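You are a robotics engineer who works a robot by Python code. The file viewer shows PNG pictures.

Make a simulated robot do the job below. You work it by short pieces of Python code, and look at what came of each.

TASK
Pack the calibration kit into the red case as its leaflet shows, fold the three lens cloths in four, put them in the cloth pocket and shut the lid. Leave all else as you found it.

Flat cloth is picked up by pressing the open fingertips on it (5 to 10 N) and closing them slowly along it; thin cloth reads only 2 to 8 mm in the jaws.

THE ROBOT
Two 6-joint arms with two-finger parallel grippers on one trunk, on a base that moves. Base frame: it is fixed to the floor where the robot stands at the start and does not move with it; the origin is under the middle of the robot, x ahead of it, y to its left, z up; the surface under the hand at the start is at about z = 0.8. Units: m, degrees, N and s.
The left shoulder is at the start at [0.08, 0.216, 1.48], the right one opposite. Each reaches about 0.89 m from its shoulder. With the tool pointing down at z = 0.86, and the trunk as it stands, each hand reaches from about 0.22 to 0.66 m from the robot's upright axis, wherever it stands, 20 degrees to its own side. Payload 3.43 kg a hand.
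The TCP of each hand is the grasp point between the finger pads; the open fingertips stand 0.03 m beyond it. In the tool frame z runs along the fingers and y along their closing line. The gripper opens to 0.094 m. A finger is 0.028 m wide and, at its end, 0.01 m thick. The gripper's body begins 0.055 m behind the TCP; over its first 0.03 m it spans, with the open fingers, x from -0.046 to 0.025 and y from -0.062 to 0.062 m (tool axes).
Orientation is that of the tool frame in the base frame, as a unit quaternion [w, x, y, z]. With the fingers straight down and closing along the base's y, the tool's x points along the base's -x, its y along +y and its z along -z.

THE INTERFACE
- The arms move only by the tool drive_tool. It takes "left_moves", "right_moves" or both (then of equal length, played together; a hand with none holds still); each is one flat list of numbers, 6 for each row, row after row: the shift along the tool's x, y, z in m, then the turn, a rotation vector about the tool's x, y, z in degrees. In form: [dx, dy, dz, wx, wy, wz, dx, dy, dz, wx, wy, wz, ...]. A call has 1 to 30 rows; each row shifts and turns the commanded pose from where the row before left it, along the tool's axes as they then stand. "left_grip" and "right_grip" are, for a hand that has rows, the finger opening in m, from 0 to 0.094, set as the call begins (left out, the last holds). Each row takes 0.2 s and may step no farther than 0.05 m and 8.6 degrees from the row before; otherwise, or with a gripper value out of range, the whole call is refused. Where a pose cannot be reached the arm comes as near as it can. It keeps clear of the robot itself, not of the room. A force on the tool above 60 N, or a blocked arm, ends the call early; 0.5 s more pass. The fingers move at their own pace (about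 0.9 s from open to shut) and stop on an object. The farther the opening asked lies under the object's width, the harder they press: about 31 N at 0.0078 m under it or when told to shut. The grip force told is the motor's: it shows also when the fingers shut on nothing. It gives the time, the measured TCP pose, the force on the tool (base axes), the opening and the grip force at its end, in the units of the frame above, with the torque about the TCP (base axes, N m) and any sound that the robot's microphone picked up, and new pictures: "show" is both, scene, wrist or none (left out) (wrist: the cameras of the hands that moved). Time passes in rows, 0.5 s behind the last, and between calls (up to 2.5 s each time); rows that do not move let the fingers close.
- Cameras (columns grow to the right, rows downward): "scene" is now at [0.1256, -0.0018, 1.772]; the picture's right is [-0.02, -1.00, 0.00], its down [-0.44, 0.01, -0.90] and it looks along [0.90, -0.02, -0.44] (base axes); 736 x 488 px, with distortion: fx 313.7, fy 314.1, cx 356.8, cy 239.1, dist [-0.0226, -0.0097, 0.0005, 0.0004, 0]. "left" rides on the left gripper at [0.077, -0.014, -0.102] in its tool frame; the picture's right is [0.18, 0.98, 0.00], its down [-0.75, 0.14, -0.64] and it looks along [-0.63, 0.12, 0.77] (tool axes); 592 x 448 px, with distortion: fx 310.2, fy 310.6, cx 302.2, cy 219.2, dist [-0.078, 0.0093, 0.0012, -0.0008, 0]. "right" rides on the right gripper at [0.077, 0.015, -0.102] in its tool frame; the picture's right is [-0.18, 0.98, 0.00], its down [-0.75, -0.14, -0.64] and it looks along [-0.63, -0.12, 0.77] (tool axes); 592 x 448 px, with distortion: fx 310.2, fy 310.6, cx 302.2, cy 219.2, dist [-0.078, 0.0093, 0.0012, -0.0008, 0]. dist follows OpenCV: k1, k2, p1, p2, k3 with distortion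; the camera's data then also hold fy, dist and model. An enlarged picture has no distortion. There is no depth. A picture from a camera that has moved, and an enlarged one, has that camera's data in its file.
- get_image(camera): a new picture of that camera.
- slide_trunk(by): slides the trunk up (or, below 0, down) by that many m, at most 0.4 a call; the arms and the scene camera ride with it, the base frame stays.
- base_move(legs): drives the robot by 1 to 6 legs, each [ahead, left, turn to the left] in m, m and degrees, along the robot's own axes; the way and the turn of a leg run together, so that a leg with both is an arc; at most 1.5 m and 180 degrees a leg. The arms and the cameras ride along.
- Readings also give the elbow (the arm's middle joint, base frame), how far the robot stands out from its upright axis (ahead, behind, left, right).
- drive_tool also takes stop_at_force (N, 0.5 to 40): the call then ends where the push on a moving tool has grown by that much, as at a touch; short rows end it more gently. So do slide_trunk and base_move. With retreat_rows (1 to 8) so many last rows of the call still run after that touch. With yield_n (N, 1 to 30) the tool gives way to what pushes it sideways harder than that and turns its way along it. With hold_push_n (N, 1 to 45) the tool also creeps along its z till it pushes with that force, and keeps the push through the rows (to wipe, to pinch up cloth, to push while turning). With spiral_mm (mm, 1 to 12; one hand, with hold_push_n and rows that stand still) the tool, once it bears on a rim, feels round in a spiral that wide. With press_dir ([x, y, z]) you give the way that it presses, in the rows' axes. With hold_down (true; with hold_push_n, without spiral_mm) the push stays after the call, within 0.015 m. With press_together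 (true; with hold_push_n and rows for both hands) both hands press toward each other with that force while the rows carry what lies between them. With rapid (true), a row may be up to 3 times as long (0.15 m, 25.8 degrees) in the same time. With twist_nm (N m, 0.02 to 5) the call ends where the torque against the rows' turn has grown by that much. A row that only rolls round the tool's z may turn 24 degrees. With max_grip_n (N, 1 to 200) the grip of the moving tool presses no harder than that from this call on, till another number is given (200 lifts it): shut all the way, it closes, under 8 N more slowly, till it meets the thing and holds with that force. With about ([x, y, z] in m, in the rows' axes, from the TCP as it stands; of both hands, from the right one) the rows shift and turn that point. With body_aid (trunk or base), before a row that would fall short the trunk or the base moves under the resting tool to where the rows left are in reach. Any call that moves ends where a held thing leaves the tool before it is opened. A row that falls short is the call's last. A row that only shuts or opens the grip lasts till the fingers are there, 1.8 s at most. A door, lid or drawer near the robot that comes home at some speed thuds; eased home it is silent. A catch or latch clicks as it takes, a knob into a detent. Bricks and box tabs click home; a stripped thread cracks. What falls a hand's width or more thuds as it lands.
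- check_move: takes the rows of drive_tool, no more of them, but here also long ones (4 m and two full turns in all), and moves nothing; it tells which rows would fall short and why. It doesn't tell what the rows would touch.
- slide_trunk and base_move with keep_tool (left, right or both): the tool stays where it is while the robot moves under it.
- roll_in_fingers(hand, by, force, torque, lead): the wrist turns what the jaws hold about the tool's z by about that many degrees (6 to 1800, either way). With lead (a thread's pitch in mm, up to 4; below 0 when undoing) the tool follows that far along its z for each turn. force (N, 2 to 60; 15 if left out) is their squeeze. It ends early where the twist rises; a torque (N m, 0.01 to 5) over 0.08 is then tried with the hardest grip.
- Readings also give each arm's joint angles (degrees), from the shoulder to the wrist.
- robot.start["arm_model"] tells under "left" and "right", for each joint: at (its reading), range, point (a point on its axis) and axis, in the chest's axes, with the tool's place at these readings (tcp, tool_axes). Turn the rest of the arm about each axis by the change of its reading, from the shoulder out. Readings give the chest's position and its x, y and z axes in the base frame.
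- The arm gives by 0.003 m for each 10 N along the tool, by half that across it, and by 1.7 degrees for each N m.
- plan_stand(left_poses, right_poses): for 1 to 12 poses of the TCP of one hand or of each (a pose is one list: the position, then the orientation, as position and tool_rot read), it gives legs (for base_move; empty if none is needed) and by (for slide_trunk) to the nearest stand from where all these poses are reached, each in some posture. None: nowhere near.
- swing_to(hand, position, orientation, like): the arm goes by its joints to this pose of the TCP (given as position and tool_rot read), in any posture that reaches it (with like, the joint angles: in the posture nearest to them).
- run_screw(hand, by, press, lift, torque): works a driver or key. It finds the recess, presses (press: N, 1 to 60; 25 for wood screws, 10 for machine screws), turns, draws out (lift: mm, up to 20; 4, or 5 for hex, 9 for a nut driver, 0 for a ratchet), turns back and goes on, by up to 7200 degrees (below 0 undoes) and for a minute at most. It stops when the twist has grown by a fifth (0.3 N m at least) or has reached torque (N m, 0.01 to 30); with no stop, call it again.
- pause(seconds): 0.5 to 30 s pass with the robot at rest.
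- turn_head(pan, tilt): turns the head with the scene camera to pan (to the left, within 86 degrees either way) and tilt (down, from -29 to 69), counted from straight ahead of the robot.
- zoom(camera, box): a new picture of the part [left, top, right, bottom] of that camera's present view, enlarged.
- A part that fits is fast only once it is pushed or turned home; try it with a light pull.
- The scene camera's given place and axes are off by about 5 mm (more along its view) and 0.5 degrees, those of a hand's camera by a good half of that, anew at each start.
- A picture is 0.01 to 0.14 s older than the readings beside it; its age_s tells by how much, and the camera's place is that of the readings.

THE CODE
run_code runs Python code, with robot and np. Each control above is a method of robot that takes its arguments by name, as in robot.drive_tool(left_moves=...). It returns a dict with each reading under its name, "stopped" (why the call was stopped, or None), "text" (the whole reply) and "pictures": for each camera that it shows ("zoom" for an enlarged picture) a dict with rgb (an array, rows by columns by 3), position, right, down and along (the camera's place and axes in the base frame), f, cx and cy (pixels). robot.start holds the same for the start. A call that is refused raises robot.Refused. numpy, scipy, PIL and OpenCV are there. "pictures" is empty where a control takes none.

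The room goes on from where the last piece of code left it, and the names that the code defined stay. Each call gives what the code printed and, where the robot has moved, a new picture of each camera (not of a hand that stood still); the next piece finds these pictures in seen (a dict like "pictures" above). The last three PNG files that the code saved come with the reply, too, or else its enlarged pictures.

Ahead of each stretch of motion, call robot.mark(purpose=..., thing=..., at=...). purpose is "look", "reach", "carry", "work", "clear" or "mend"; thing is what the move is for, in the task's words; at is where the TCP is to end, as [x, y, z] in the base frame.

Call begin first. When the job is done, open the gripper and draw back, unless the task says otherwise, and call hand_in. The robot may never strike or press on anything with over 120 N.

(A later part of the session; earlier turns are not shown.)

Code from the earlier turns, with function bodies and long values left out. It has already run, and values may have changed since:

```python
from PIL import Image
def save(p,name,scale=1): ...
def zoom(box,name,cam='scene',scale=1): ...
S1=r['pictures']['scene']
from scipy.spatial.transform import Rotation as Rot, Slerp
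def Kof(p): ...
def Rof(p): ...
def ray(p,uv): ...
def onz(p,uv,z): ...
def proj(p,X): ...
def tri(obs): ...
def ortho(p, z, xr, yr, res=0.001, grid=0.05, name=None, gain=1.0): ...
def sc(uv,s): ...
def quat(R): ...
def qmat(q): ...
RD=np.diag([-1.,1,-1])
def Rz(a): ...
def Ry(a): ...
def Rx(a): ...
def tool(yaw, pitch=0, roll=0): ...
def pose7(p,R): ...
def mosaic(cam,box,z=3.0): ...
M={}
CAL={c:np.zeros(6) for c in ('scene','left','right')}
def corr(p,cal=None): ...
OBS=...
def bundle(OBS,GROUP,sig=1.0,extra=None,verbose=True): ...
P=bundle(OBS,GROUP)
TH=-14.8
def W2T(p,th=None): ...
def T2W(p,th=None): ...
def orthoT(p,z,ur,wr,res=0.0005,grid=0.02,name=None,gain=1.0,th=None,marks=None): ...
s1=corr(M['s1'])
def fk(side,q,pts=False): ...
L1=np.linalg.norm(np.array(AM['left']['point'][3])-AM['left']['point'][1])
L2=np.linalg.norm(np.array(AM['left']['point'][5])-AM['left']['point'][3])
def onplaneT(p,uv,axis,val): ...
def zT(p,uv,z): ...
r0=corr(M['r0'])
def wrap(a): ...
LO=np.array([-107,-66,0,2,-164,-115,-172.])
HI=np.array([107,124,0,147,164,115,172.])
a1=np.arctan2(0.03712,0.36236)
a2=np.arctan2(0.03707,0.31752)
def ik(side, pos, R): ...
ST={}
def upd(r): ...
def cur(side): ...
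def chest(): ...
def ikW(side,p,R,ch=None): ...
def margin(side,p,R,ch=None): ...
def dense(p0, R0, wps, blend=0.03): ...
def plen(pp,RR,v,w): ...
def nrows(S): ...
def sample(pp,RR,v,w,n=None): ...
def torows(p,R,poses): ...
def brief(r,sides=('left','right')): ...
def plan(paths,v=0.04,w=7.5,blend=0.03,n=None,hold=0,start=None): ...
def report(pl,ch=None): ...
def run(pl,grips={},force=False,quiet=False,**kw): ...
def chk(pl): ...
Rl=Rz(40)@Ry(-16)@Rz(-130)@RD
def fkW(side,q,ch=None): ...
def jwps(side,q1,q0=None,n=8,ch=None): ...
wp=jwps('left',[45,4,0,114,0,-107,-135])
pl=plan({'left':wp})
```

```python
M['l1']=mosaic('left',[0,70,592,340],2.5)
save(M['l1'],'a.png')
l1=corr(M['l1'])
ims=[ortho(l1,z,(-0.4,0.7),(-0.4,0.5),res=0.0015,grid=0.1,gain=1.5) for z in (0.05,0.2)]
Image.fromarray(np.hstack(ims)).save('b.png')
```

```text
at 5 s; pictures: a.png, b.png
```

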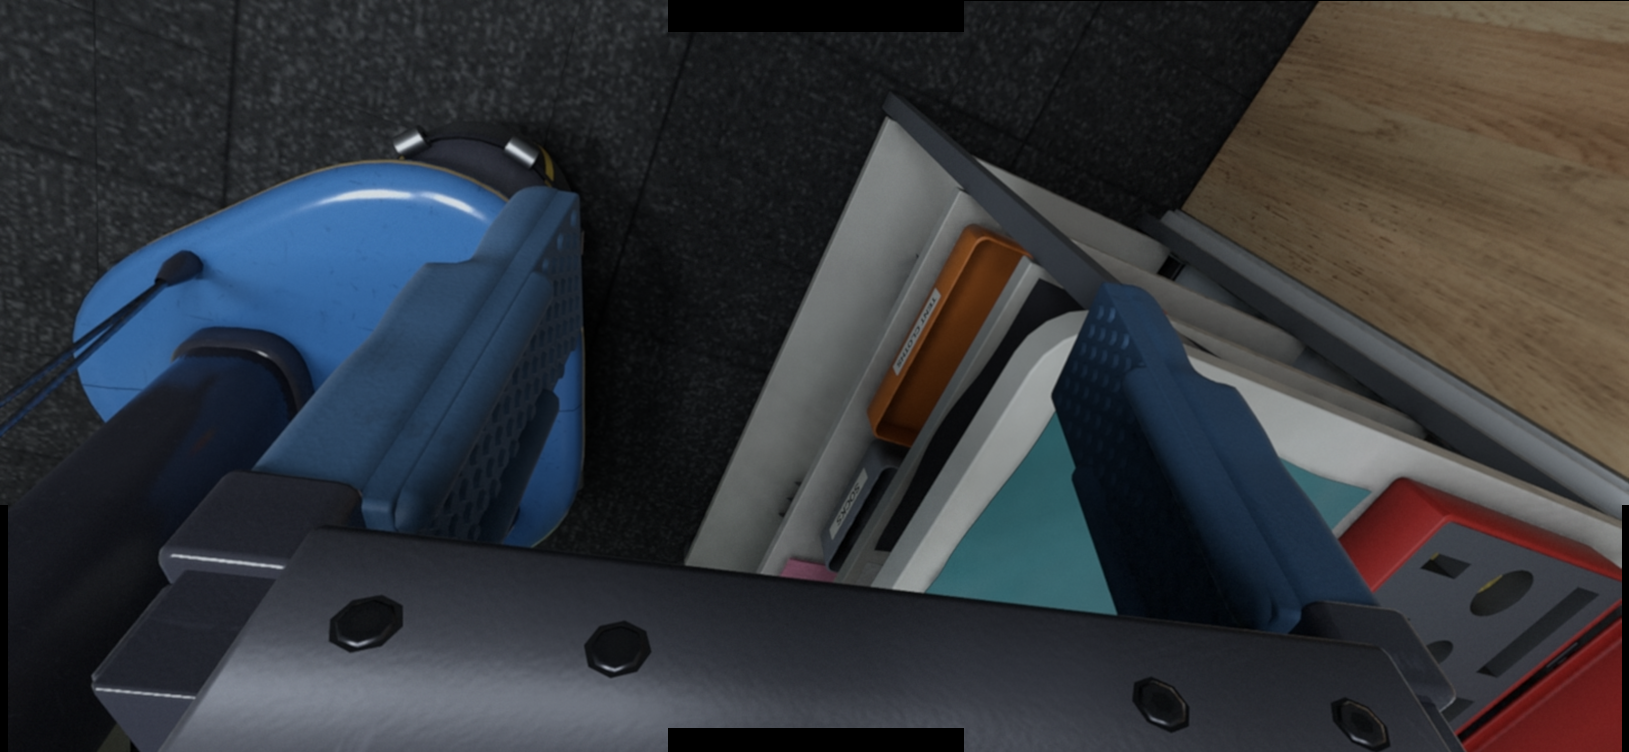

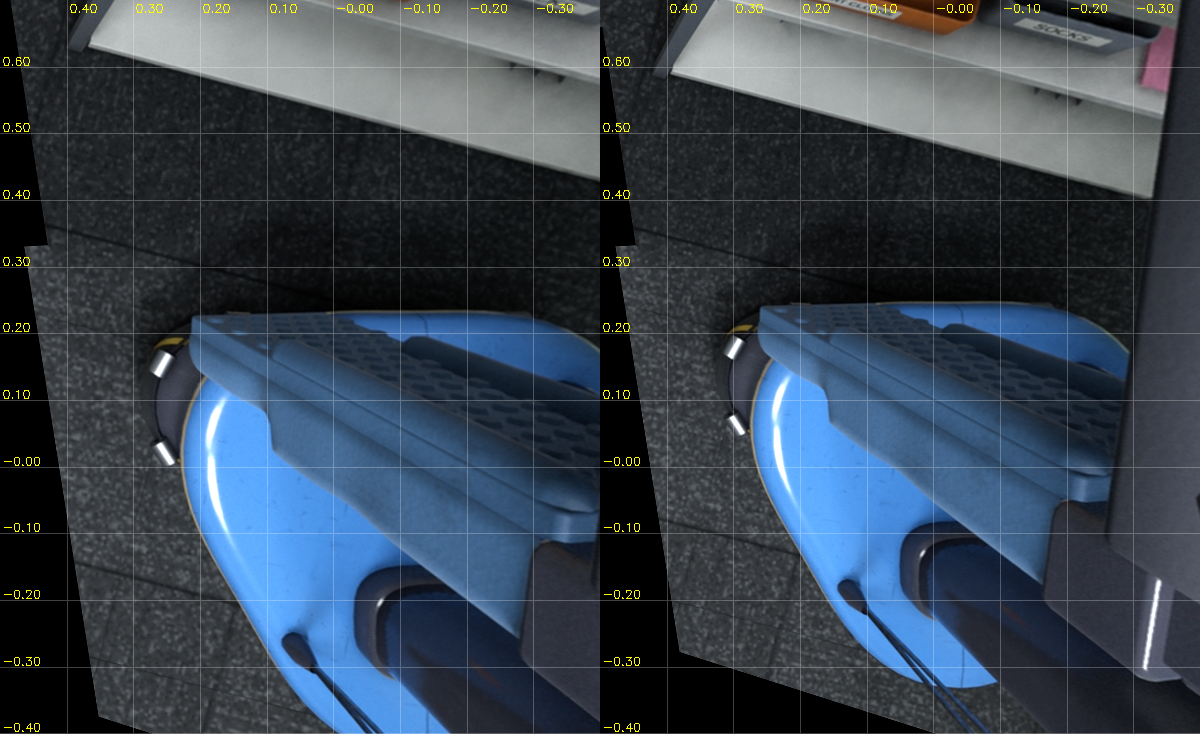

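```python
print('shelf corner',W2T(tri([(s1,(319,1196)),(l1,(886,119))])[0]),'mid',W2T(tri([(s1,(249,1085)),(l1,(960,191))])[0]))
def TR(yaw,pitch=0,roll=0): return tool(yaw+TH,pitch,roll)
def TP(u,w,z): return T2W([u,w,z])
def stand(u0,w0,zs,hd=0): return TP(u0,w0,zs),Rz(TH+hd)
ITEM={'cube':(0.7412,0.0406,[10,-80]),'camera':(0.713,-0.2746,[63,-117]),'level':(0.653,-0.0767,[5]),'red':(0.840,0.049,[-30,0,30]),'yellow':(0.740,-0.18,[-60,-30,0]),
 'brass':(0.6014,-0.297,[-60,-30,0]),'b30':(0.825,-0.25,[0,-90]),'b20':(0.788,-0.092,[5]),'b12':(0.505,-0.1045,[-18])}
POCK={'cube':(0.8806,0.368,[0,90]),'camera':(0.8808,0.462,[90]),'level':(0.8958,0.2318,[-90]),'red':(0.8076,0.485,[0,30]),'yellow':(0.8076,0.42,[0,30]),'brass':(0.8076,0.362,[0,30]),
 'b30':(0.7372,0.3678,[0]),'b20':(0.7372,0.4348,[0]),'b12':(0.7372,0.4918,[0])}
def score(u,w,zs_,yaw,pit,ch):
    s=99
    for z in zs_:
        m,d,q=margin('right',TP(u,w,z),TR(yaw,pit),ch)
        s=min(s,m,(0.682-d)*400)
    return s
for w0,zs in [(0.36,1.28),(0.36,1.24),(0.40,1.28),(0.40,1.24),(0.32,1.28)]:
    ch=stand(0.19,w0,zs);print('w0',w0,'zs',zs)
    for k in ITEM:
        row=[]
        for pit in (0,10,15,20,25,30):
            a=max((score(*ITEM[k][:2],(0.855,0.93),y,pit,ch),y) for y in ITEM[k][2]);b=max((score(*POCK[k][:2],(0.878,0.93),y,pit,ch),y) for y in POCK[k][2])
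            row.append('%d:%4.0f(%d)/%4.0f'%(pit,a[0],a[1],b[0]))
        print('  %7s'%k,' | '.join(row))
```

```text
shelf corner [0.5062 0.5164 0.0764] mid [0.5066 0.5174 0.4009]
w0 0.36 zs 1.28
     cube 0: -11(10)/   1 | 10:  -4(10)/  13 | 15:  -1(10)/  19 | 20:   4(10)/  22 | 25:   8(10)/  26 | 30:  13(10)/  29
   camera 0:   7(63)/ -14 | 10:   8(-117)/  -8 | 15:   9(-117)/  -6 | 20:  10(-117)/  -4 | 25:  11(-117)/  -3 | 30:  13(-117)/  -2
    level 0: -15(5)/   8 | 10:  -8(5)/   5 | 15:  -5(5)/   3 | 20:  -1(5)/   1 | 25:   4(5)/  -1 | 30:   8(5)/  -4
      red 0:   1(30)/   6 | 10:   6(0)/  15 | 15:  10(0)/  18 | 20:  13(0)/  21 | 25:  18(0)/  25 | 30:  22(0)/  29
   yellow 0:  -0(0)/   5 | 10:   5(-30)/  10 | 15:   9(-30)/  13 | 20:  13(-30)/  17 | 25:  17(-30)/  21 | 30:  22(-30)/  25
    brass 0:  -3(0)/   1 | 10:   3(-60)/   7 | 15:   7(-60)/  10 | 20:  11(-60)/  14 | 25:  15(-60)/  18 | 30:  20(-60)/  22
      b30 0: -14(0)/  -7 | 10:  -3(0)/  -1 | 15:   2(0)/   2 | 20:   6(0)/   6 | 25:  10(0)/  11 | 30:  13(0)/  15
      b20 0:  -0(5)/  -3 | 10:   4(5)/   2 | 15:   7(5)/   5 | 20:  11(5)/   9 | 25:  15(5)/  12 | 30:  19(5)/  16
      b12 0: -22(-18)/   2 | 10: -14(-18)/   6 | 15:  -9(-18)/   8 | 20:  -4(-18)/  11 | 25:   1(-18)/  15 | 30:   7(-18)/  18
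w0 0.36 zs 1.24
     cube 0: -17(10)/   5 | 10: -10(10)/  12 | 15:  -7(10)/  14 | 20:  -3(10)/  17 | 25:   2(10)/  20 | 30:   7(10)/  24
   camera 0:   1(63)/ -10 | 10:   2(-117)/  -4 | 15:   3(-117)/  -2 | 20:   5(-117)/   0 | 25:   6(-117)/   2 | 30:   8(-117)/   3
    level 0: -21(5)/   6 | 10: -15(5)/   6 | 15: -11(5)/   7 | 20:  -7(5)/   6 | 25:  -3(5)/   3 | 30:   1(5)/   1
      red 0:  -4(30)/   7 | 10:   1(0)/  10 | 15:   4(0)/  12 | 20:   8(0)/  15 | 25:  12(0)/  19 | 30:  16(0)/  23
   yellow 0:  -5(0)/   0 | 10:  -0(-30)/   5 | 15:   3(-30)/   8 | 20:   7(-30)/  11 | 25:  11(-30)/  15 | 30:  16(-30)/  19
    brass 0:  -8(0)/  -4 | 10:  -3(-60)/   1 | 15:   1(-60)/   4 | 20:   5(-60)/   8 | 25:   9(-60)/  12 | 30:  14(-60)/  16
      b30 0:  -9(0)/ -13 | 10:   2(0)/  -7 | 15:   7(0)/  -4 | 20:  11(0)/   0 | 25:  15(0)/   4 | 30:  19(0)/   9
      b20 0:  -6(5)/  -9 | 10:  -1(5)/  -4 | 15:   2(5)/  -1 | 20:   5(5)/   3 | 25:   9(5)/   7 | 30:  13(5)/  11
      b12 0: -29(-18)/  -4 | 10: -22(-18)/   0 | 15: -18(-18)/   3 | 20: -13(-18)/   6 | 25:  -8(-18)/   9 | 30:  -2(-18)/  13
w0 0.4 zs 1.28
     cube 0: -10(10)/   6 | 10:  -4(10)/  15 | 15:  -0(10)/  18 | 20:   4(10)/  21 | 25:   8(10)/  24 | 30:  13(10)/  28
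   camera 0:   3(63)/  -7 | 10:   6(-117)/  -2 | 15:   8(-117)/  -0 | 20:   8(-117)/   1 | 25:   9(-117)/   2 | 30:   9(-117)/   3
    level 0: -13(5)/  10 | 10:  -7(5)/   8 | 15:  -4(5)/   6 | 20:   0(5)/   5 | 25:   4(5)/   2 | 30:   8(5)/   0
      red 0:   2(30)/   8 | 10:   7(0)/  12 | 15:  10(0)/  15 | 20:  14(0)/  18 | 25:  18(0)/  22 | 30:  23(0)/  26
   yellow 0:   4(0)/   2 | 10:   9(-30)/   7 | 15:  12(-30)/  11 | 20:  15(-30)/  14 | 25:  19(-30)/  19 | 30:  24(-30)/  23
    brass 0:   2(0)/  -1 | 10:   7(-60)/   5 | 15:  10(-60)/   8 | 20:  14(-60)/  12 | 25:  18(-60)/  16 | 30:  23(-60)/  21
      b30 0: -23(0)/  -9 | 10: -13(0)/  -3 | 15:  -8(0)/   1 | 20:  -4(0)/   5 | 25:  -0(0)/  10 | 30:   3(0)/  15
      b20 0:   2(5)/  -6 | 10:   7(5)/  -0 | 15:   9(5)/   3 | 20:  12(5)/   7 | 25:  16(5)/  11 | 30:  20(5)/  16
      b12 0: -20(-18)/  -2 | 10: -13(-18)/   3 | 15:  -9(-18)/   6 | 20:  -4(-18)/   9 | 25:   1(-18)/  13 | 30:   6(-18)/  17
w0 0.4 zs 1.24
     cube 0: -16(10)/   7 | 10: -10(10)/  10 | 15:  -6(10)/  12 | 20:  -2(10)/  15 | 25:   2(10)/  19 | 30:   7(10)/  22
   camera 0:   7(63)/  -3 | 10:   8(-117)/   2 | 15:   9(-117)/   4 | 20:  10(-117)/   6 | 25:  11(-117)/   7 | 30:  13(-117)/   8
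    level 0: -19(5)/   5 | 10: -13(5)/   5 | 15: -10(5)/   6 | 20:  -6(5)/   6 | 25:  -2(5)/   7 | 30:   2(5)/   5
      red 0:  -3(30)/   2 | 10:   2(0)/   6 | 15:   5(0)/   9 | 20:   8(0)/  13 | 25:  12(0)/  16 | 30:  17(0)/  21
   yellow 0:  -2(0)/  -3 | 10:   3(-30)/   2 | 15:   6(-30)/   5 | 20:  10(-30)/   9 | 25:  14(-30)/  13 | 30:  18(-30)/  17
    brass 0:  -3(0)/  -6 | 10:   2(-60)/  -1 | 15:   5(-60)/   2 | 20:   8(-60)/   6 | 25:  13(-60)/  10 | 30:  17(-60)/  15
      b30 0: -18(0)/ -15 | 10:  -8(0)/  -8 | 15:  -3(0)/  -5 | 20:   1(0)/  -1 | 25:   5(0)/   3 | 30:   8(0)/   8
      b20 0:  -3(5)/ -11 | 10:   1(5)/  -6 | 15:   4(5)/  -2 | 20:   7(5)/   1 | 25:  10(5)/   5 | 30:  14(5)/   9
      b12 0: -27(-18)/  -7 | 10: -20(-18)/  -2 | 15: -16(-18)/   0 | 20: -12(-18)/   4 | 25:  -7(-18)/   7 | 30:  -2(-18)/  11
w0 0.32 zs 1.28
     cube 0: -12(10)/  -5 | 10:  -5(10)/   7 | 15:  -1(10)/  13 | 20:   4(10)/  18 | 25:   8(10)/  23 | 30:  14(10)/  27
   camera 0:   2(63)/ -21 | 10:   3(-117)/ -15 | 15:   4(-117)/ -12 | 20:   5(-117)/ -10 | 25:   7(-117)/  -8 | 30:   8(-117)/  -7
    level 0: -16(5)/   5 | 10:  -9(5)/   2 | 15:  -5(5)/  -0 | 20:  -1(5)/  -3 | 25:   3(5)/  -6 | 30:   8(5)/  -9
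      red 0:   0(30)/  -2 | 10:   6(0)/  11 | 15:   9(0)/  17 | 20:  13(0)/  23 | 25:  17(0)/  28 | 30:  22(0)/  32
   yellow 0:  -3(0)/   9 | 10:   3(-30)/  13 | 15:   6(-30)/  16 | 20:  11(-30)/  19 | 25:  15(-30)/  23 | 30:  20(-30)/  27
    brass 0:  -7(0)/   4 | 10:  -0(-60)/   9 | 15:   3(-60)/  12 | 20:   8(-60)/  16 | 25:  12(-60)/  20 | 30:  17(-60)/  24
      b30 0:  -5(0)/  -5 | 10:   6(0)/   1 | 15:  11(0)/   4 | 20:  15(0)/   8 | 25:  19(0)/  11 | 30:  22(0)/  16
      b20 0:  -3(5)/   0 | 10:   3(5)/   5 | 15:   6(5)/   7 | 20:  10(5)/  10 | 25:  14(5)/  14 | 30:  18(5)/  18
      b12 0: -23(-18)/   6 | 10: -14(-18)/   9 | 15:  -9(-18)/  12 | 20:  -4(-18)/  14 | 25:   2(-18)/  17 | 30:   3(-18)/  20
at 5 s; pictures: none, as the robot has not moved
```

```python
for w0,zs in [(0.36,1.31),(0.38,1.31),(0.40,1.31),(0.38,1.29)]:
    ch=stand(0.215,w0,zs);print('w0',w0,'zs',zs)
    for k in ITEM:
        row=[]
        for pit in (10,15,20,25,30):
            a=max((score(*ITEM[k][:2],(0.855,0.93),y,pit,ch),y) for y in ITEM[k][2]);b=max((score(*POCK[k][:2],(0.878,0.93),y,pit,ch),y) for y in POCK[k][2])
            row.append('%d:%4.0f(%d)/%4.0f'%(pit,a[0],a[1],b[0]))
        print('  %7s'%k,' | '.join(row))
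a=zoom([0,60,250,250],'a.png',cam='right',scale=2)
a=zoom([380,90,560,226],'b.png',cam='right',scale=2)
```

```text
w0 0.36 zs 1.31
     cube 10:  -2(10)/  18 | 15:   3(10)/  20 | 20:   7(10)/  23 | 25:  12(10)/  27 | 30:  17(10)/  31
   camera 10:   9(-117)/  -3 | 15:  10(-117)/  -1 | 20:  11(-117)/   1 | 25:  13(-117)/   2 | 30:  14(-117)/   3
    level 10:  -5(5)/  10 | 15:  -1(5)/   9 | 20:   3(5)/   6 | 25:   7(5)/   4 | 30:  12(5)/   1
      red 10:   8(0)/  16 | 15:  11(0)/  19 | 20:  15(0)/  22 | 25:  20(0)/  26 | 30:  25(0)/  31
   yellow 10:   7(-30)/  11 | 15:  11(-30)/  15 | 20:  15(-30)/  18 | 25:  20(-30)/  23 | 30:  25(-30)/  28
    brass 10:   6(-60)/   8 | 15:  10(-60)/  12 | 20:  14(-60)/  16 | 25:  19(-60)/  20 | 30:  24(-60)/  25
      b30 10:   0(0)/   1 | 15:   5(0)/   5 | 20:   9(0)/   9 | 25:  12(0)/  13 | 30:  15(0)/  18
      b20 10:   6(5)/   4 | 15:   9(5)/   7 | 20:  13(5)/  11 | 25:  17(5)/  15 | 30:  21(5)/  19
      b12 10:  -8(-18)/   7 | 15:  -4(-18)/  10 | 20:   1(-18)/  13 | 25:   6(-18)/  17 | 30:   9(-18)/  20
w0 0.38 zs 1.31
     cube 10:  -1(10)/  16 | 15:   3(10)/  19 | 20:   7(10)/  22 | 25:  12(10)/  26 | 30:  17(10)/  30
   camera 10:  12(-117)/  -0 | 15:  13(-117)/   2 | 20:  14(-117)/   4 | 25:  15(-117)/   5 | 30:  15(-117)/   6
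    level 10:  -4(5)/  10 | 15:  -1(5)/  10 | 20:   3(5)/   8 | 25:   7(5)/   6 | 30:  11(5)/   3
      red 10:   8(0)/  14 | 15:  12(0)/  17 | 20:  16(0)/  21 | 25:  20(0)/  25 | 30:  25(0)/  30
   yellow 10:   9(-30)/  10 | 15:  12(-30)/  13 | 20:  16(-30)/  17 | 25:  21(-30)/  22 | 30:  26(-30)/  27
    brass 10:   8(-60)/   7 | 15:  11(-60)/  11 | 20:  16(-60)/  15 | 25:  20(-60)/  20 | 30:  25(-60)/  25
      b30 10:  -5(0)/   1 | 15:  -0(0)/   4 | 20:   4(0)/   9 | 25:   7(0)/  13 | 30:  10(0)/  18
      b20 10:   7(5)/   3 | 15:  10(5)/   6 | 20:  13(5)/  10 | 25:  17(5)/  14 | 30:  21(5)/  19
      b12 10:  -8(-18)/   6 | 15:  -4(-18)/   9 | 20:   1(-18)/  12 | 25:   6(-18)/  16 | 30:  11(-18)/  20
w0 0.4 zs 1.31
     cube 10:  -1(10)/  15 | 15:   3(10)/  18 | 20:   7(10)/  22 | 25:  12(10)/  25 | 30:  16(10)/  30
   camera 10:   9(-117)/   3 | 15:  10(-117)/   5 | 20:  11(-117)/   6 | 25:  11(-117)/   7 | 30:  11(-117)/   8
    level 10:  -4(5)/  10 | 15:  -0(5)/  10 | 20:   3(5)/  10 | 25:   7(5)/   7 | 30:  11(5)/   5
      red 10:   8(0)/  13 | 15:  12(0)/  16 | 20:  16(0)/  20 | 25:  20(0)/  24 | 30:  25(0)/  29
   yellow 10:  10(-30)/   9 | 15:  14(-30)/  12 | 20:  18(-30)/  17 | 25:  22(-30)/  21 | 30:  27(-30)/  26
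    brass 10:  10(-60)/   6 | 15:  13(-60)/  10 | 20:  17(-60)/  14 | 25:  22(-60)/  19 | 30:  27(-60)/  24
      b30 10:  -9(0)/   0 | 15:  -5(0)/   4 | 20:  -1(0)/   8 | 25:   2(0)/  13 | 30:   5(0)/  18
      b20 10:   8(5)/   2 | 15:  11(5)/   6 | 20:  14(5)/  10 | 25:  18(5)/  14 | 30:  22(5)/  18
      b12 10:  -8(-18)/   5 | 15:  -4(-18)/   8 | 20:   1(-18)/  11 | 25:   5(-18)/  15 | 30:  10(-18)/  19
w0 0.38 zs 1.29
     cube 10:  -5(10)/  14 | 15:  -1(10)/  16 | 20:   4(10)/  19 | 25:   8(10)/  23 | 30:  13(10)/  27
   camera 10:   9(-117)/   3 | 15:  10(-117)/   5 | 20:  11(-117)/   6 | 25:  12(-117)/   8 | 30:  14(-117)/   8
    level 10:  -8(5)/   7 | 15:  -4(5)/   7 | 20:  -0(5)/   8 | 25:   4(5)/   8 | 30:   8(5)/   6
      red 10:   5(0)/  11 | 15:   9(0)/  14 | 20:  13(0)/  18 | 25:  17(0)/  22 | 30:  22(0)/  27
   yellow 10:   6(-30)/   7 | 15:   9(-30)/  11 | 20:  13(-30)/  14 | 25:  18(-30)/  19 | 30:  22(-30)/  24
    brass 10:   5(-60)/   4 | 15:   8(-60)/   8 | 20:  12(-60)/  12 | 25:  17(-60)/  16 | 30:  22(-60)/  21
      b30 10:  -2(0)/  -3 | 15:   3(0)/   1 | 20:   7(0)/   5 | 25:  10(0)/  10 | 30:  13(0)/  15
      b20 10:   4(5)/   0 | 15:   7(5)/   3 | 20:  11(5)/   7 | 25:  14(5)/  11 | 30:  18(5)/  15
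      b12 10: -12(-18)/   3 | 15:  -8(-18)/   6 | 20:  -3(-18)/   9 | 25:   2(-18)/  13 | 30:   7(-18)/  17
at 5 s; pictures: a.png, b.png
```

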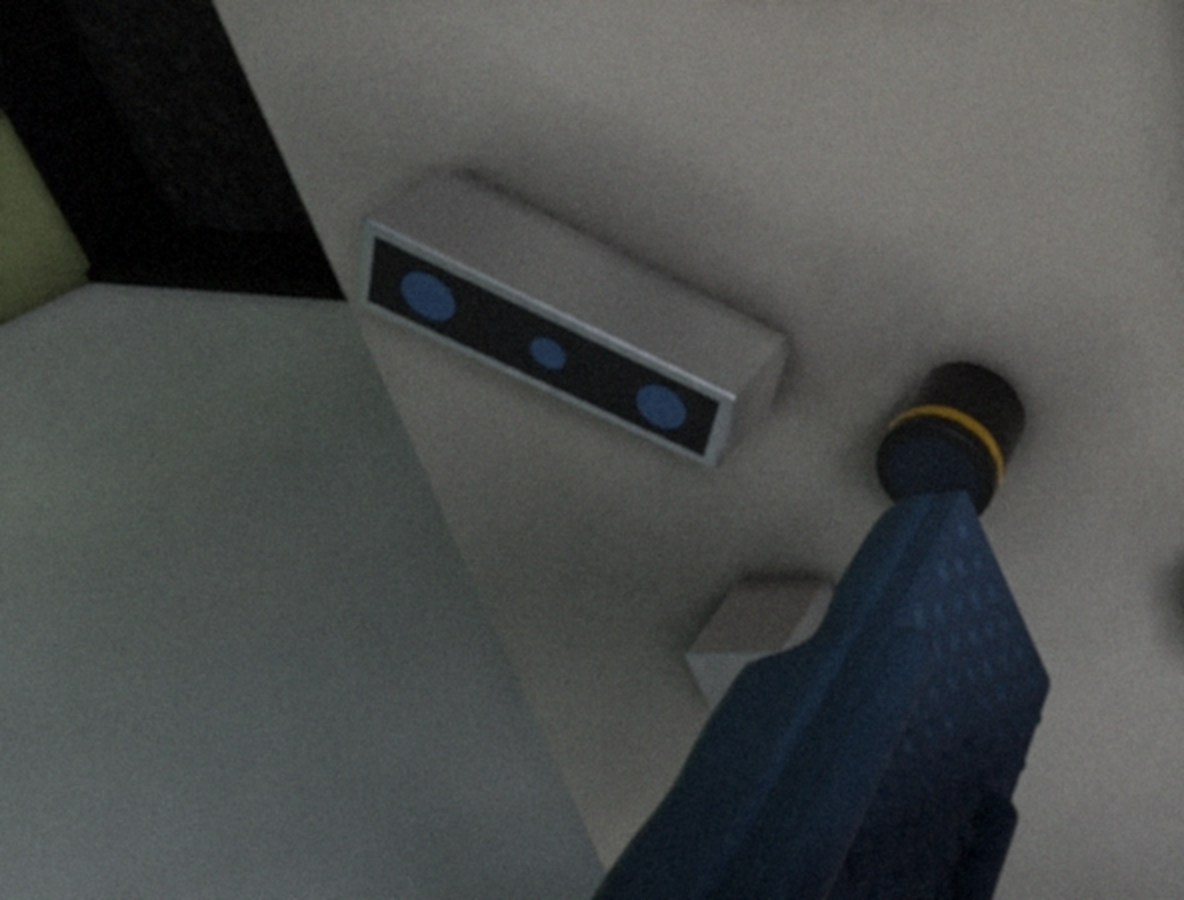

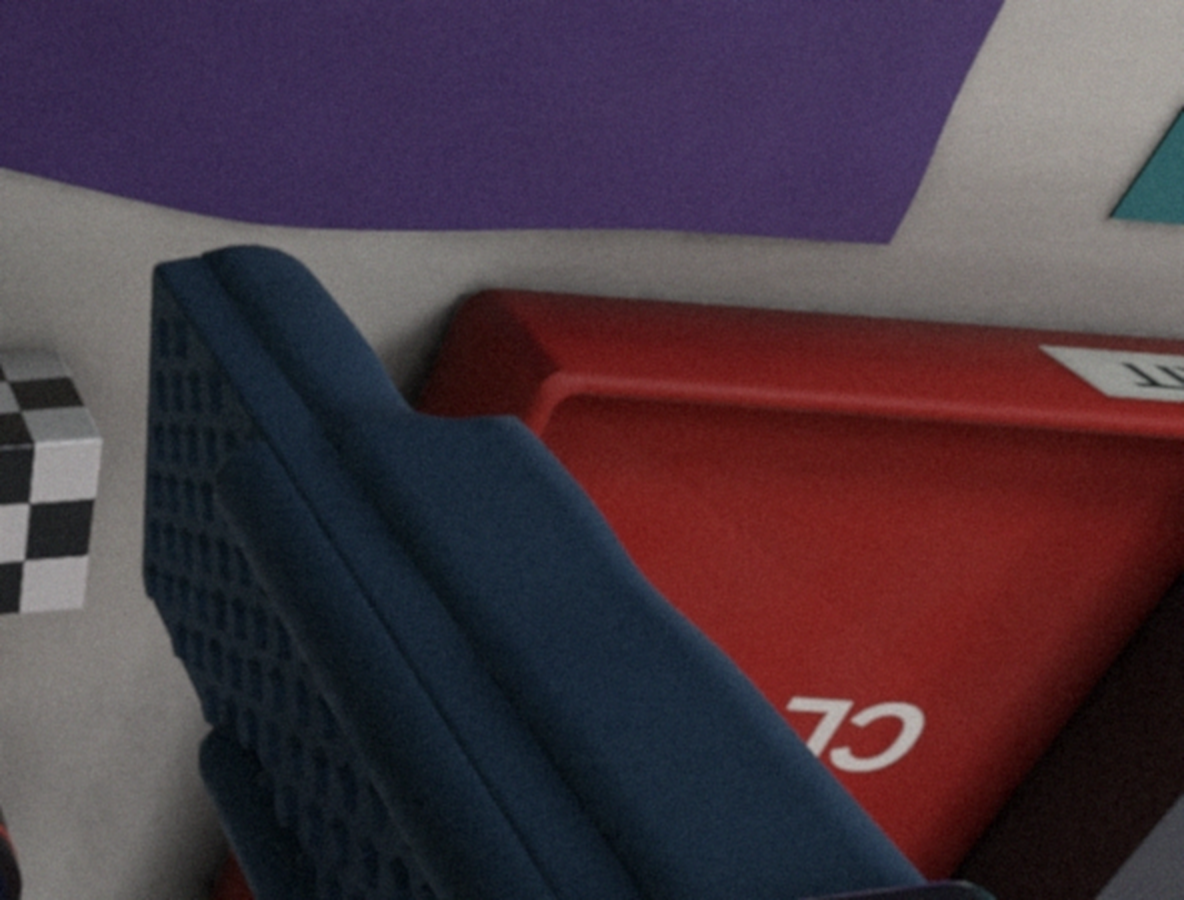

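```python
def toolpt(p,uv,side,axis,val,pose=None):
    P_,R_=cur(side) if pose is None else pose
    v=R_.T@ray(p,uv)[0];o=R_.T@(p['position']-P_); return o+v*(val-o[axis])/v[axis]
for uv in [(1335,452),(1328,612),(1365,545),(1358,690)]: print(toolpt(r0,uv,'right',1,0.047))
for uv in [(707,560),(767,695)]: print(toolpt(r0,uv,'right',1,-0.047))
def base_leg(u,w,hd=0):
    c,C=chest(); h0=np.degrees(np.arctan2(C[1,0],C[0,0])); th=wrap(TH+hd-h0)
    D=Rz(h0).T@(TP(u,w,0)-np.array([c[0],c[1],0]))
    k=np.sinc(np.radians(th)/2/np.pi)
    d=Rz(-th/2)@D/k
    return [float(d[0]),float(d[1]),float(th)]
leg=base_leg(0.215,0.38);print(leg)
robot.mark(purpose='reach',thing='calibration kit parts',at=[float(x) for x in TP(0.814,0.158,1.064)])
r=upd(robot.base_move(legs=[leg],stop_at_force=15)) if False else upd(robot.base_move(legs=[leg]))
brief(r); c,C=chest(); print(W2T(c),np.degrees(np.arctan2(C[1,0],C[0,0])))
```

```text
[0.0191 0.047  0.0176]
[-0.0065  0.047   0.0183]
[0.0134 0.047  0.0026]
[-0.0088  0.047   0.0017]
[ 0.013  -0.047   0.0303]
[-0.0141 -0.047   0.03  ]
[0.26239756479496956, 0.34995252999906173, -14.800000000000011]
t 7.8 stopped: None
left T [0.5723 0.8754 1.0368] yaw -90.3 pitch -8.0 roll 8.0 F [0.9, -1.1, -0.9] Tq [0.22, 0.36, -0.04] w 0.0939 gf 0.1 q [45.1, 3.8, 0.0, 114.3, 0.1, -106.9, -134.9]
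right T [0.8112 0.157  1.0646] yaw 0.3 pitch 0.1 roll 0.1 F [1.8, 0.5, -1.1] Tq [0.08, 0.3, 0.01] w 0.0939 gf 0.0 q [0.7, 29.5, 0.0, 83.0, 0.1, -112.4, -0.8]
base [0.3036, 0.31, -14.5] chest [0.3009, 0.3097, 1.4794] out [0.64, 0.41, 0.58, 0.35]
[0.2118 0.3763 1.4794] -14.601831399053864
at 8 s; pictures: scene, right, left
```

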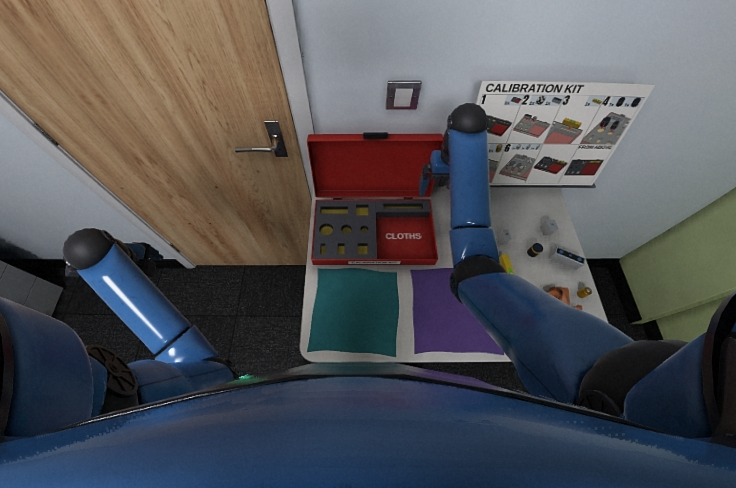

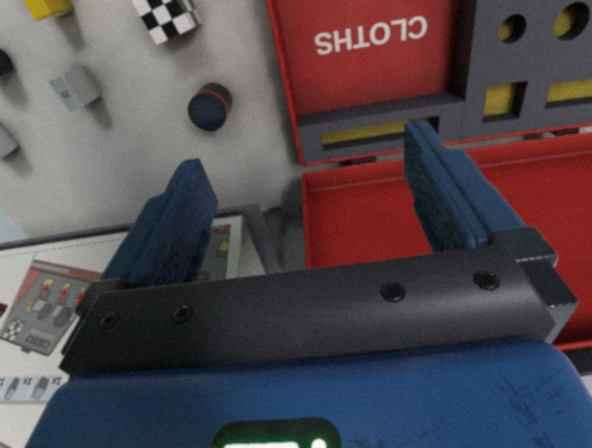

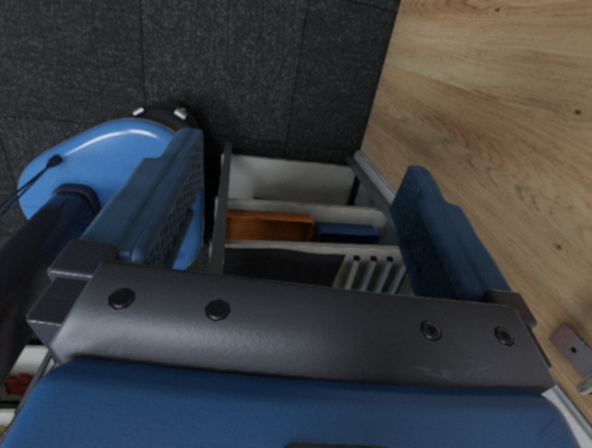

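```python
def snap(name,cam,box,z):
    m=mosaic(cam,box,z)
    if cam!='scene': m['tcp']=cur(cam)
    M[name]=m; return m
snap('s2','scene',[295,120,615,365],5)
snap('r1','right',[0,0,592,260],3)
save(M['s2'],'a.png');save(M['r1'],'b.png')
a=zoom([485,135,565,188],'c.png',scale=1.5)
```

```text
at 8 s; pictures: a.png, b.png, c.png
```

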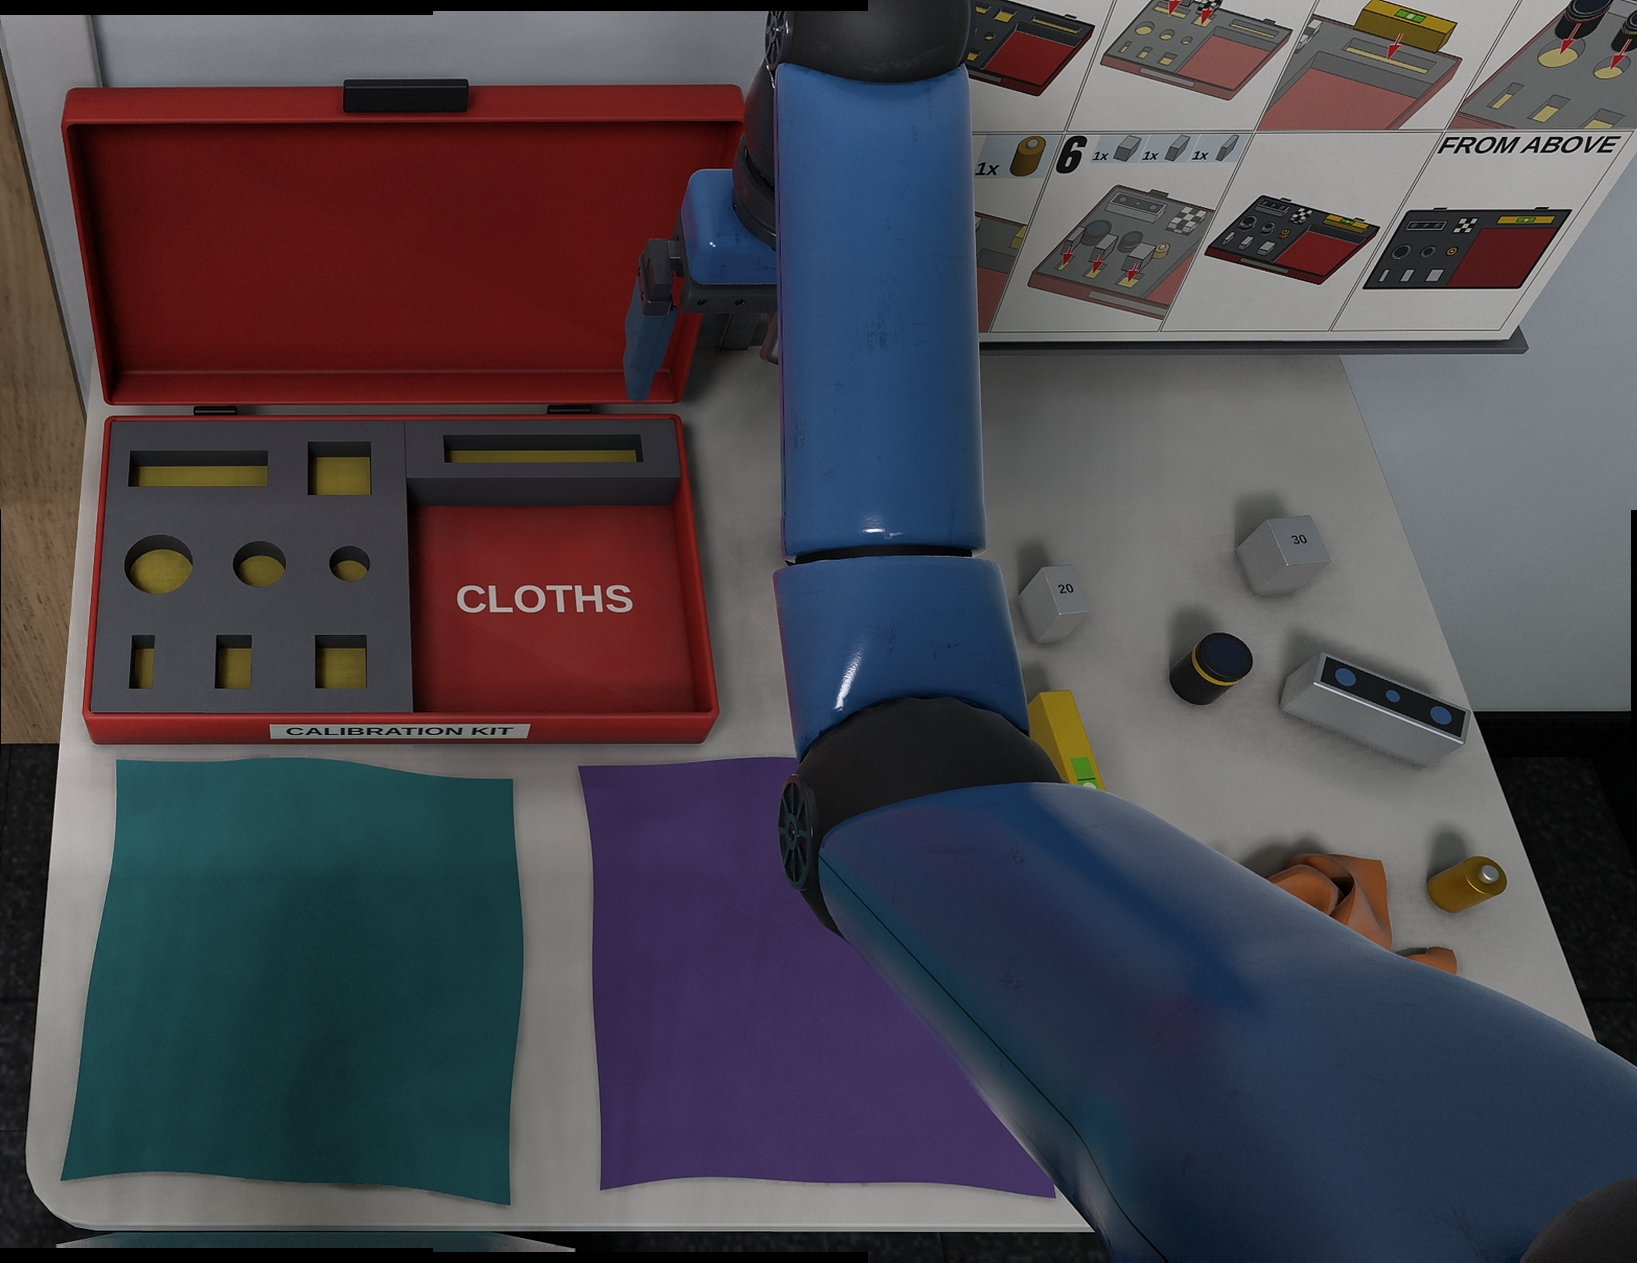

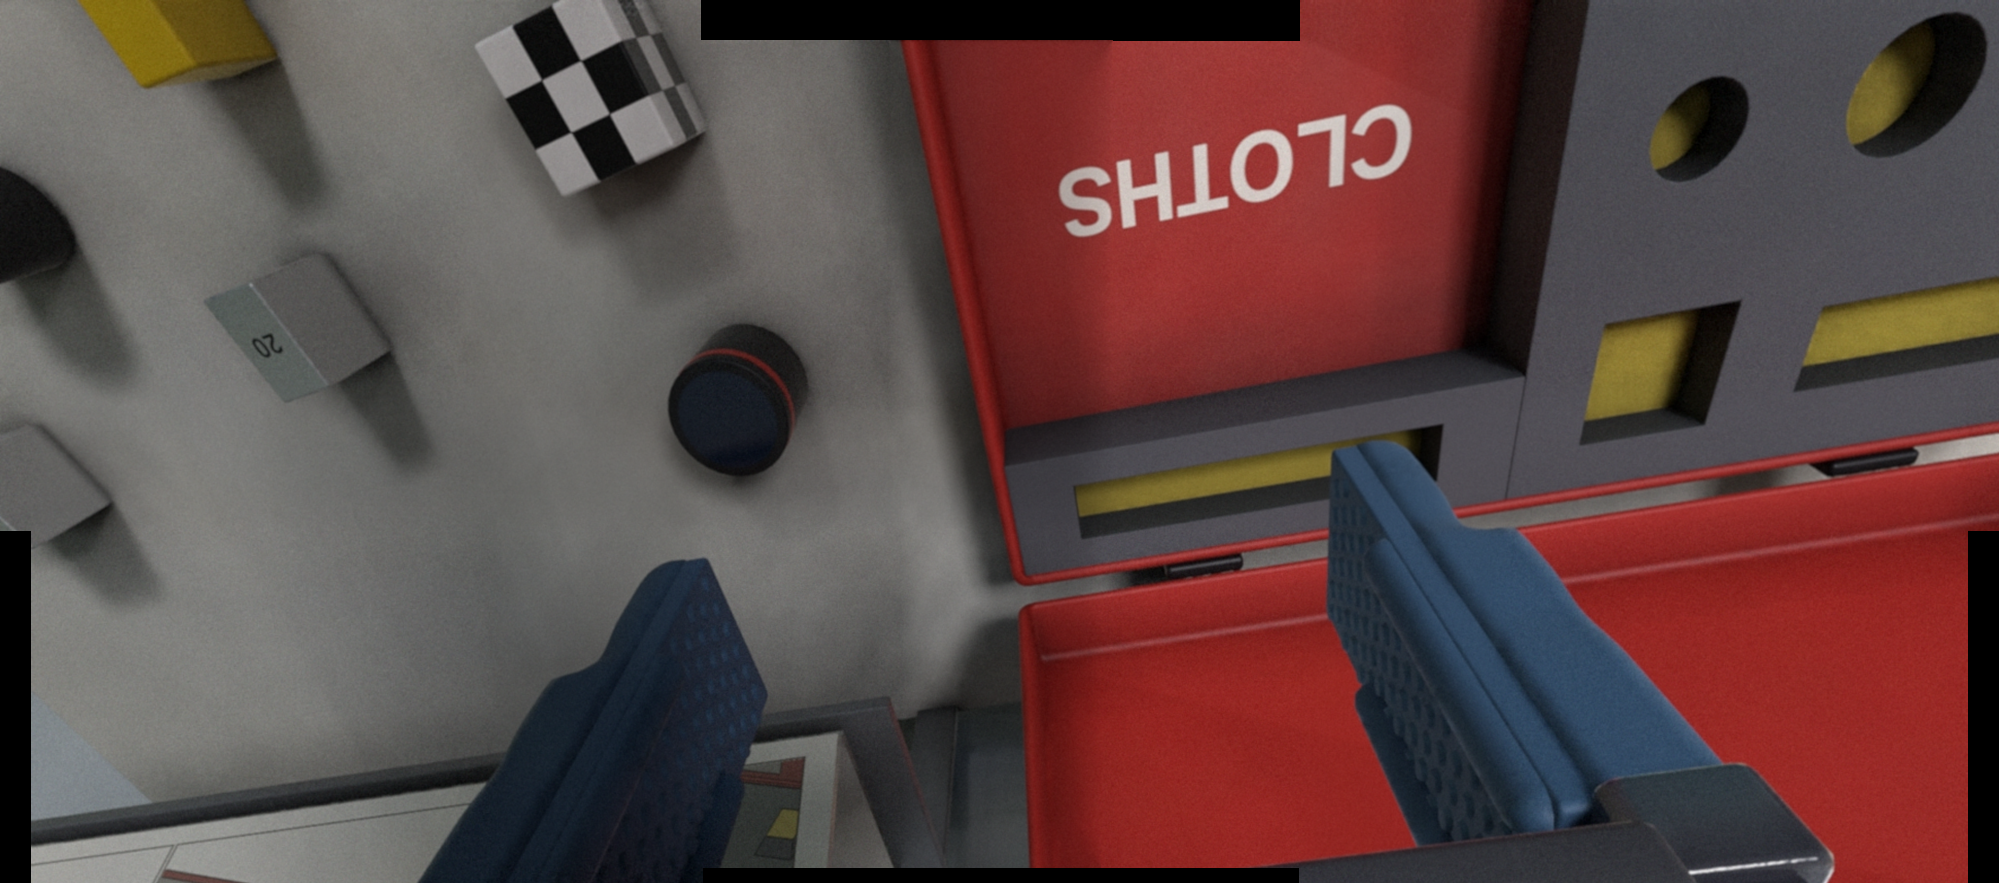

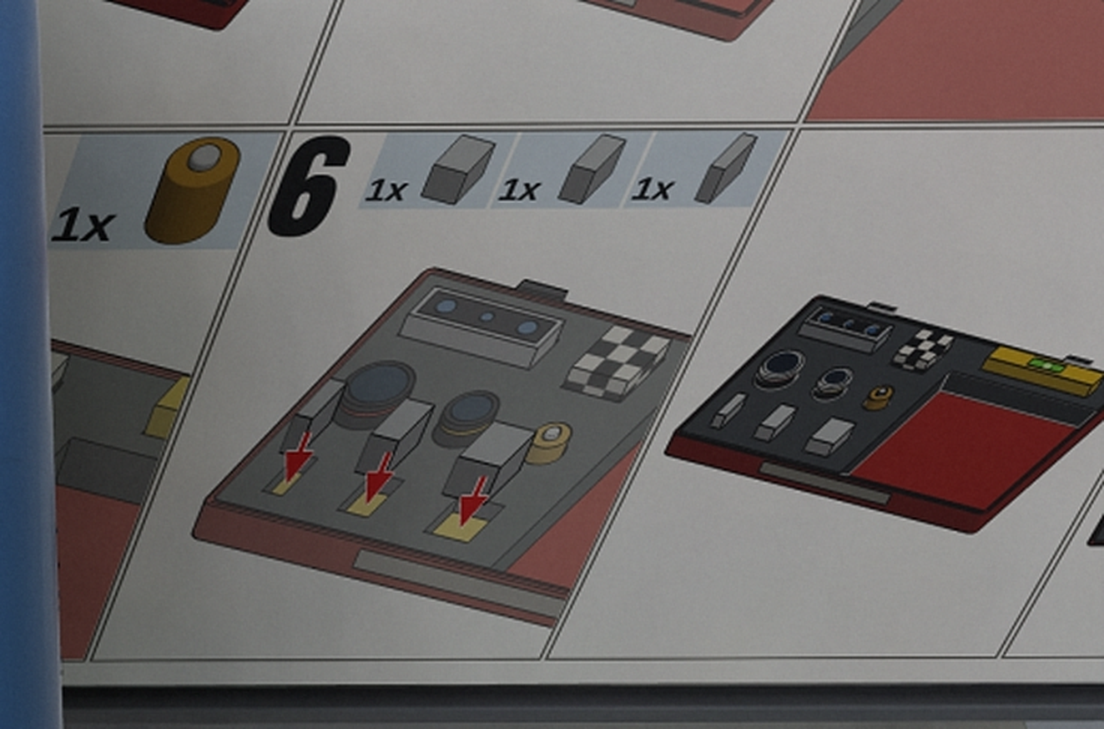

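```python
M['r0']['tcp']=(np.array(robot.start['right_position']),qmat(robot.start['right_tool_rot']))
def add(view,d):
    for k,uv in d.items(): OBS.setdefault(k,{})[view]=uv
add('s2',{'pFL':(579,766),'tFR':(513,779),'cammid':(1393,696),'camR':(1441,715),'camL':(1346,677),'brass':(1490,873),'l20':(1066,589),
 'labRB':(528,738),'labRT':(530,724),'labLT':(270,724),'labLB':(272,738),'p20FL':(217,635),'p20FR':(251,635),'p20NR':(251,688),'p20NL':(215,688),
 'p12FL':(132,635),'p12FR':(154,635),'p12NR':(152,688),'p12NL':(129,688),'p30FL':(315,635),'p30NL':(315,688),'pbr':(349,563),'foamR':(679,477),
 'tFL':(117,760),'tNR':(510,1205),'pNL':(601,1190),'pNR':(1055,1198),'tNL':(61,1180),
 'pcuFL':(308,442),'pcuFR':(370,442),'pcuNR':(370,495),'pcuNL':(308,495),'pcaFR':(268,451),'pcaNR':(267,487),'plvFR':(641,435),'plvNR':(644,462),'plvNL':(444,462),'foamC':(406,477),'O':(526,599)})
add('s1',{'camL':(0,0),'tNR':(410,1053),'pNL':(490,1061),'pNR':(879,1162),'pcuFL':(463,431),'pcuFR':(518,440),'pcuNR':(503,483),'pcuNL':(447,473),'pcaFR':(433,430),'pcaNR':(419,457),'plvFR':(754,479),'plvNR':(750,504),'plvNL':(574,472),'foamC':(537,475),'O':(616,602)})
del OBS['camL']['s1']
add('r0',{'camL':(490,496),'cu1':(1236,572),'cu2':(1269,571),'cu3':(1267,600),'cu4':(1234,602)})
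add('l0',{'tFL':(1015,746),'tNL':(1357,263)})
add('r1',{'l20':(267,346),'cubeT':(576,96),'pbr':(1699,129),'foamR':(1005,465),'foamC':(1525,376),'pcuFL':(1704,423),'pcuFR':(1580,444),'pcuNR':(1604,324),'pcuNL':(1742,300),'pcaFR':(1795,391),'pcaNR':(1823,308),'plvFR':(1081,538),'plvNR':(1074,486),'plvNL':(1443,425),'O':(1262,165),
 'cu1':(542,79),'cu2':(581,61),'cu3':(610,113),'cu4':(571,131)})
OBS['O']={'s1':(616,602),'s2':(519,599),'r1':(1262,165)}
GROUP={'cloth':['pFR','pFL','tFR','tFL','tNR','pNL','pNR','tNL'],'foam':[k for k in OBS if k[:3] in('p20','p12','p30','pbr','pcu','pca','plv','foa')],'cam':['cammid','camR','camL'],'lb':['labRB','labLB'],'lt':['labRT','labLT'],'cube':['cubeT','cu1','cu2','cu3','cu4']}
TIP={'right':[(1335,452),(1328,612),(707,560),(767,695)]}
def tips(cal):
    p=corr(M['r0'],cal['right'])
    return np.array([toolpt(p,uv,'right',2,0.0295,M['r0']['tcp']) for uv in TIP['right']])
def extra(P,g,cal):
    T=tips(cal)
    return [T[:,1].mean()/0.0003,T[:,0].mean()/0.0006,(T[0,0]+T[1,0]-T[2,0]-T[3,0])/2/0.0005,(T[0,1]+T[2,1]-T[1,1]-T[3,1])/2/0.0005]
P=bundle(OBS,GROUP,extra=extra)
print(tips(CAL))
for k,v in P.items(): print(k,W2T(v))
```

```text
scene [2.0035 0.6331 0.5961] [-0.2508 -0.4256  0.1174] sd [1.6717 1.9596 2.5376] [0.1007 0.0981 0.0675]
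left [-1.22   -2.0891  0.5216] [ 0.0008 -0.1467  0.1967] sd [1.4729 1.5643 2.0705] [0.1834 0.131  0.0876]
right [-1.374   1.2553 -1.2025] [-0.2405 -0.0759 -0.258 ] sd [0.4768 0.711  1.9679] [0.1621 0.102  0.0846]
{'cloth': 0.8031, 'foam': 0.8427, 'cam': 0.8435, 'lb': 0.8158, 'lt': 0.8369, 'cube': 0.8418} [0.0016 0.0017 0.0021 0.0017 0.0017 0.0016]
s1 rms 1.1 {'labRT': [-1.3, -1.7], 'p20FR': [1.6, 1.3], 'foamR': [2.7, -1.6], 'pcaFR': [-4.9, 0.8], 'pcaNR': [-2.3, 0.4], 'plvFR': [0.6, 2.1], 'plvNR': [-1.8, -1.0], 'plvNL': [0.7, -2.9]}
r0 rms 0.35 {}
l0 rms 0.72 {'p20FR': [0.7, 2.1], 'p20NR': [2.3, -0.4]}
s2 rms 1.04 {'O': [7.9, 1.0]}
r1 rms 0.53 {'O': [1.9, 0.7]}
[[ 0.0139  0.0489  0.0295]
 [-0.014   0.0487  0.0295]
 [ 0.0136 -0.0487  0.0295]
 [-0.0137 -0.0488  0.0295]]
pFR [ 0.6797 -0.033   0.8031]
pFL [0.6836 0.2163 0.8032]
tFR [0.6753 0.2576 0.8029]
bubble [ 0.6535 -0.0796  0.8412]
cammid [ 0.713  -0.277   0.8435]
camR [ 0.7002 -0.302   0.8435]
brass [ 0.6013 -0.2987  0.8412]
l20 [ 0.7877 -0.094   0.8444]
cubeT [0.7421 0.0392 0.8418]
labRB [0.6975 0.2489 0.8158]
labRT [0.6975 0.2489 0.8369]
labLT [0.6975 0.4088 0.8369]
labLB [0.6969 0.4084 0.8158]
p20FL [0.7556 0.4432 0.8426]
p20FR [0.7554 0.4213 0.8427]
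p20NR [0.7194 0.4202 0.8429]
p20NL [0.7193 0.4426 0.8427]
p12FL [0.7554 0.4964 0.8426]
p12FR [0.7556 0.4825 0.8426]
p12NR [0.7194 0.4819 0.8428]
p12NL [0.7192 0.4958 0.8427]
p30FL [0.7557 0.381  0.8426]
p30NL [0.7192 0.3808 0.8427]
pbr [0.8074 0.3592 0.8427]
foamR [0.8725 0.1406 0.8428]
camL [ 0.7256 -0.2521  0.8435]
tFL [0.6882 0.5067 0.8032]
tNR [0.4239 0.2732 0.8031]
pNL [0.4317 0.2226 0.8031]
pNR [ 0.4281 -0.0264  0.803 ]
tNL [0.4358 0.5221 0.8031]
pcuFL [0.901  0.3864 0.8426]
pcuFR [0.9012 0.3446 0.8427]
pcuNR [0.8596 0.3441 0.8425]
pcuNL [0.8595 0.3864 0.8426]
pcaFR [0.8942 0.4133 0.843 ]
pcaNR [0.8668 0.413  0.8427]
plvFR [0.9066 0.1635 0.8428]
plvNR [0.8849 0.1633 0.8426]
plvNL [0.8851 0.2955 0.8425]
foamC [0.8727 0.3211 0.8427]
O [0.8014 0.2413 0.8043]
cu1 [0.7366 0.0316 0.8417]
cu2 [0.7347 0.0444 0.8417]
cu3 [0.7476 0.0469 0.8418]
cu4 [0.7497 0.0337 0.8418]
at 8 s; pictures: none, as the robot has not moved
```

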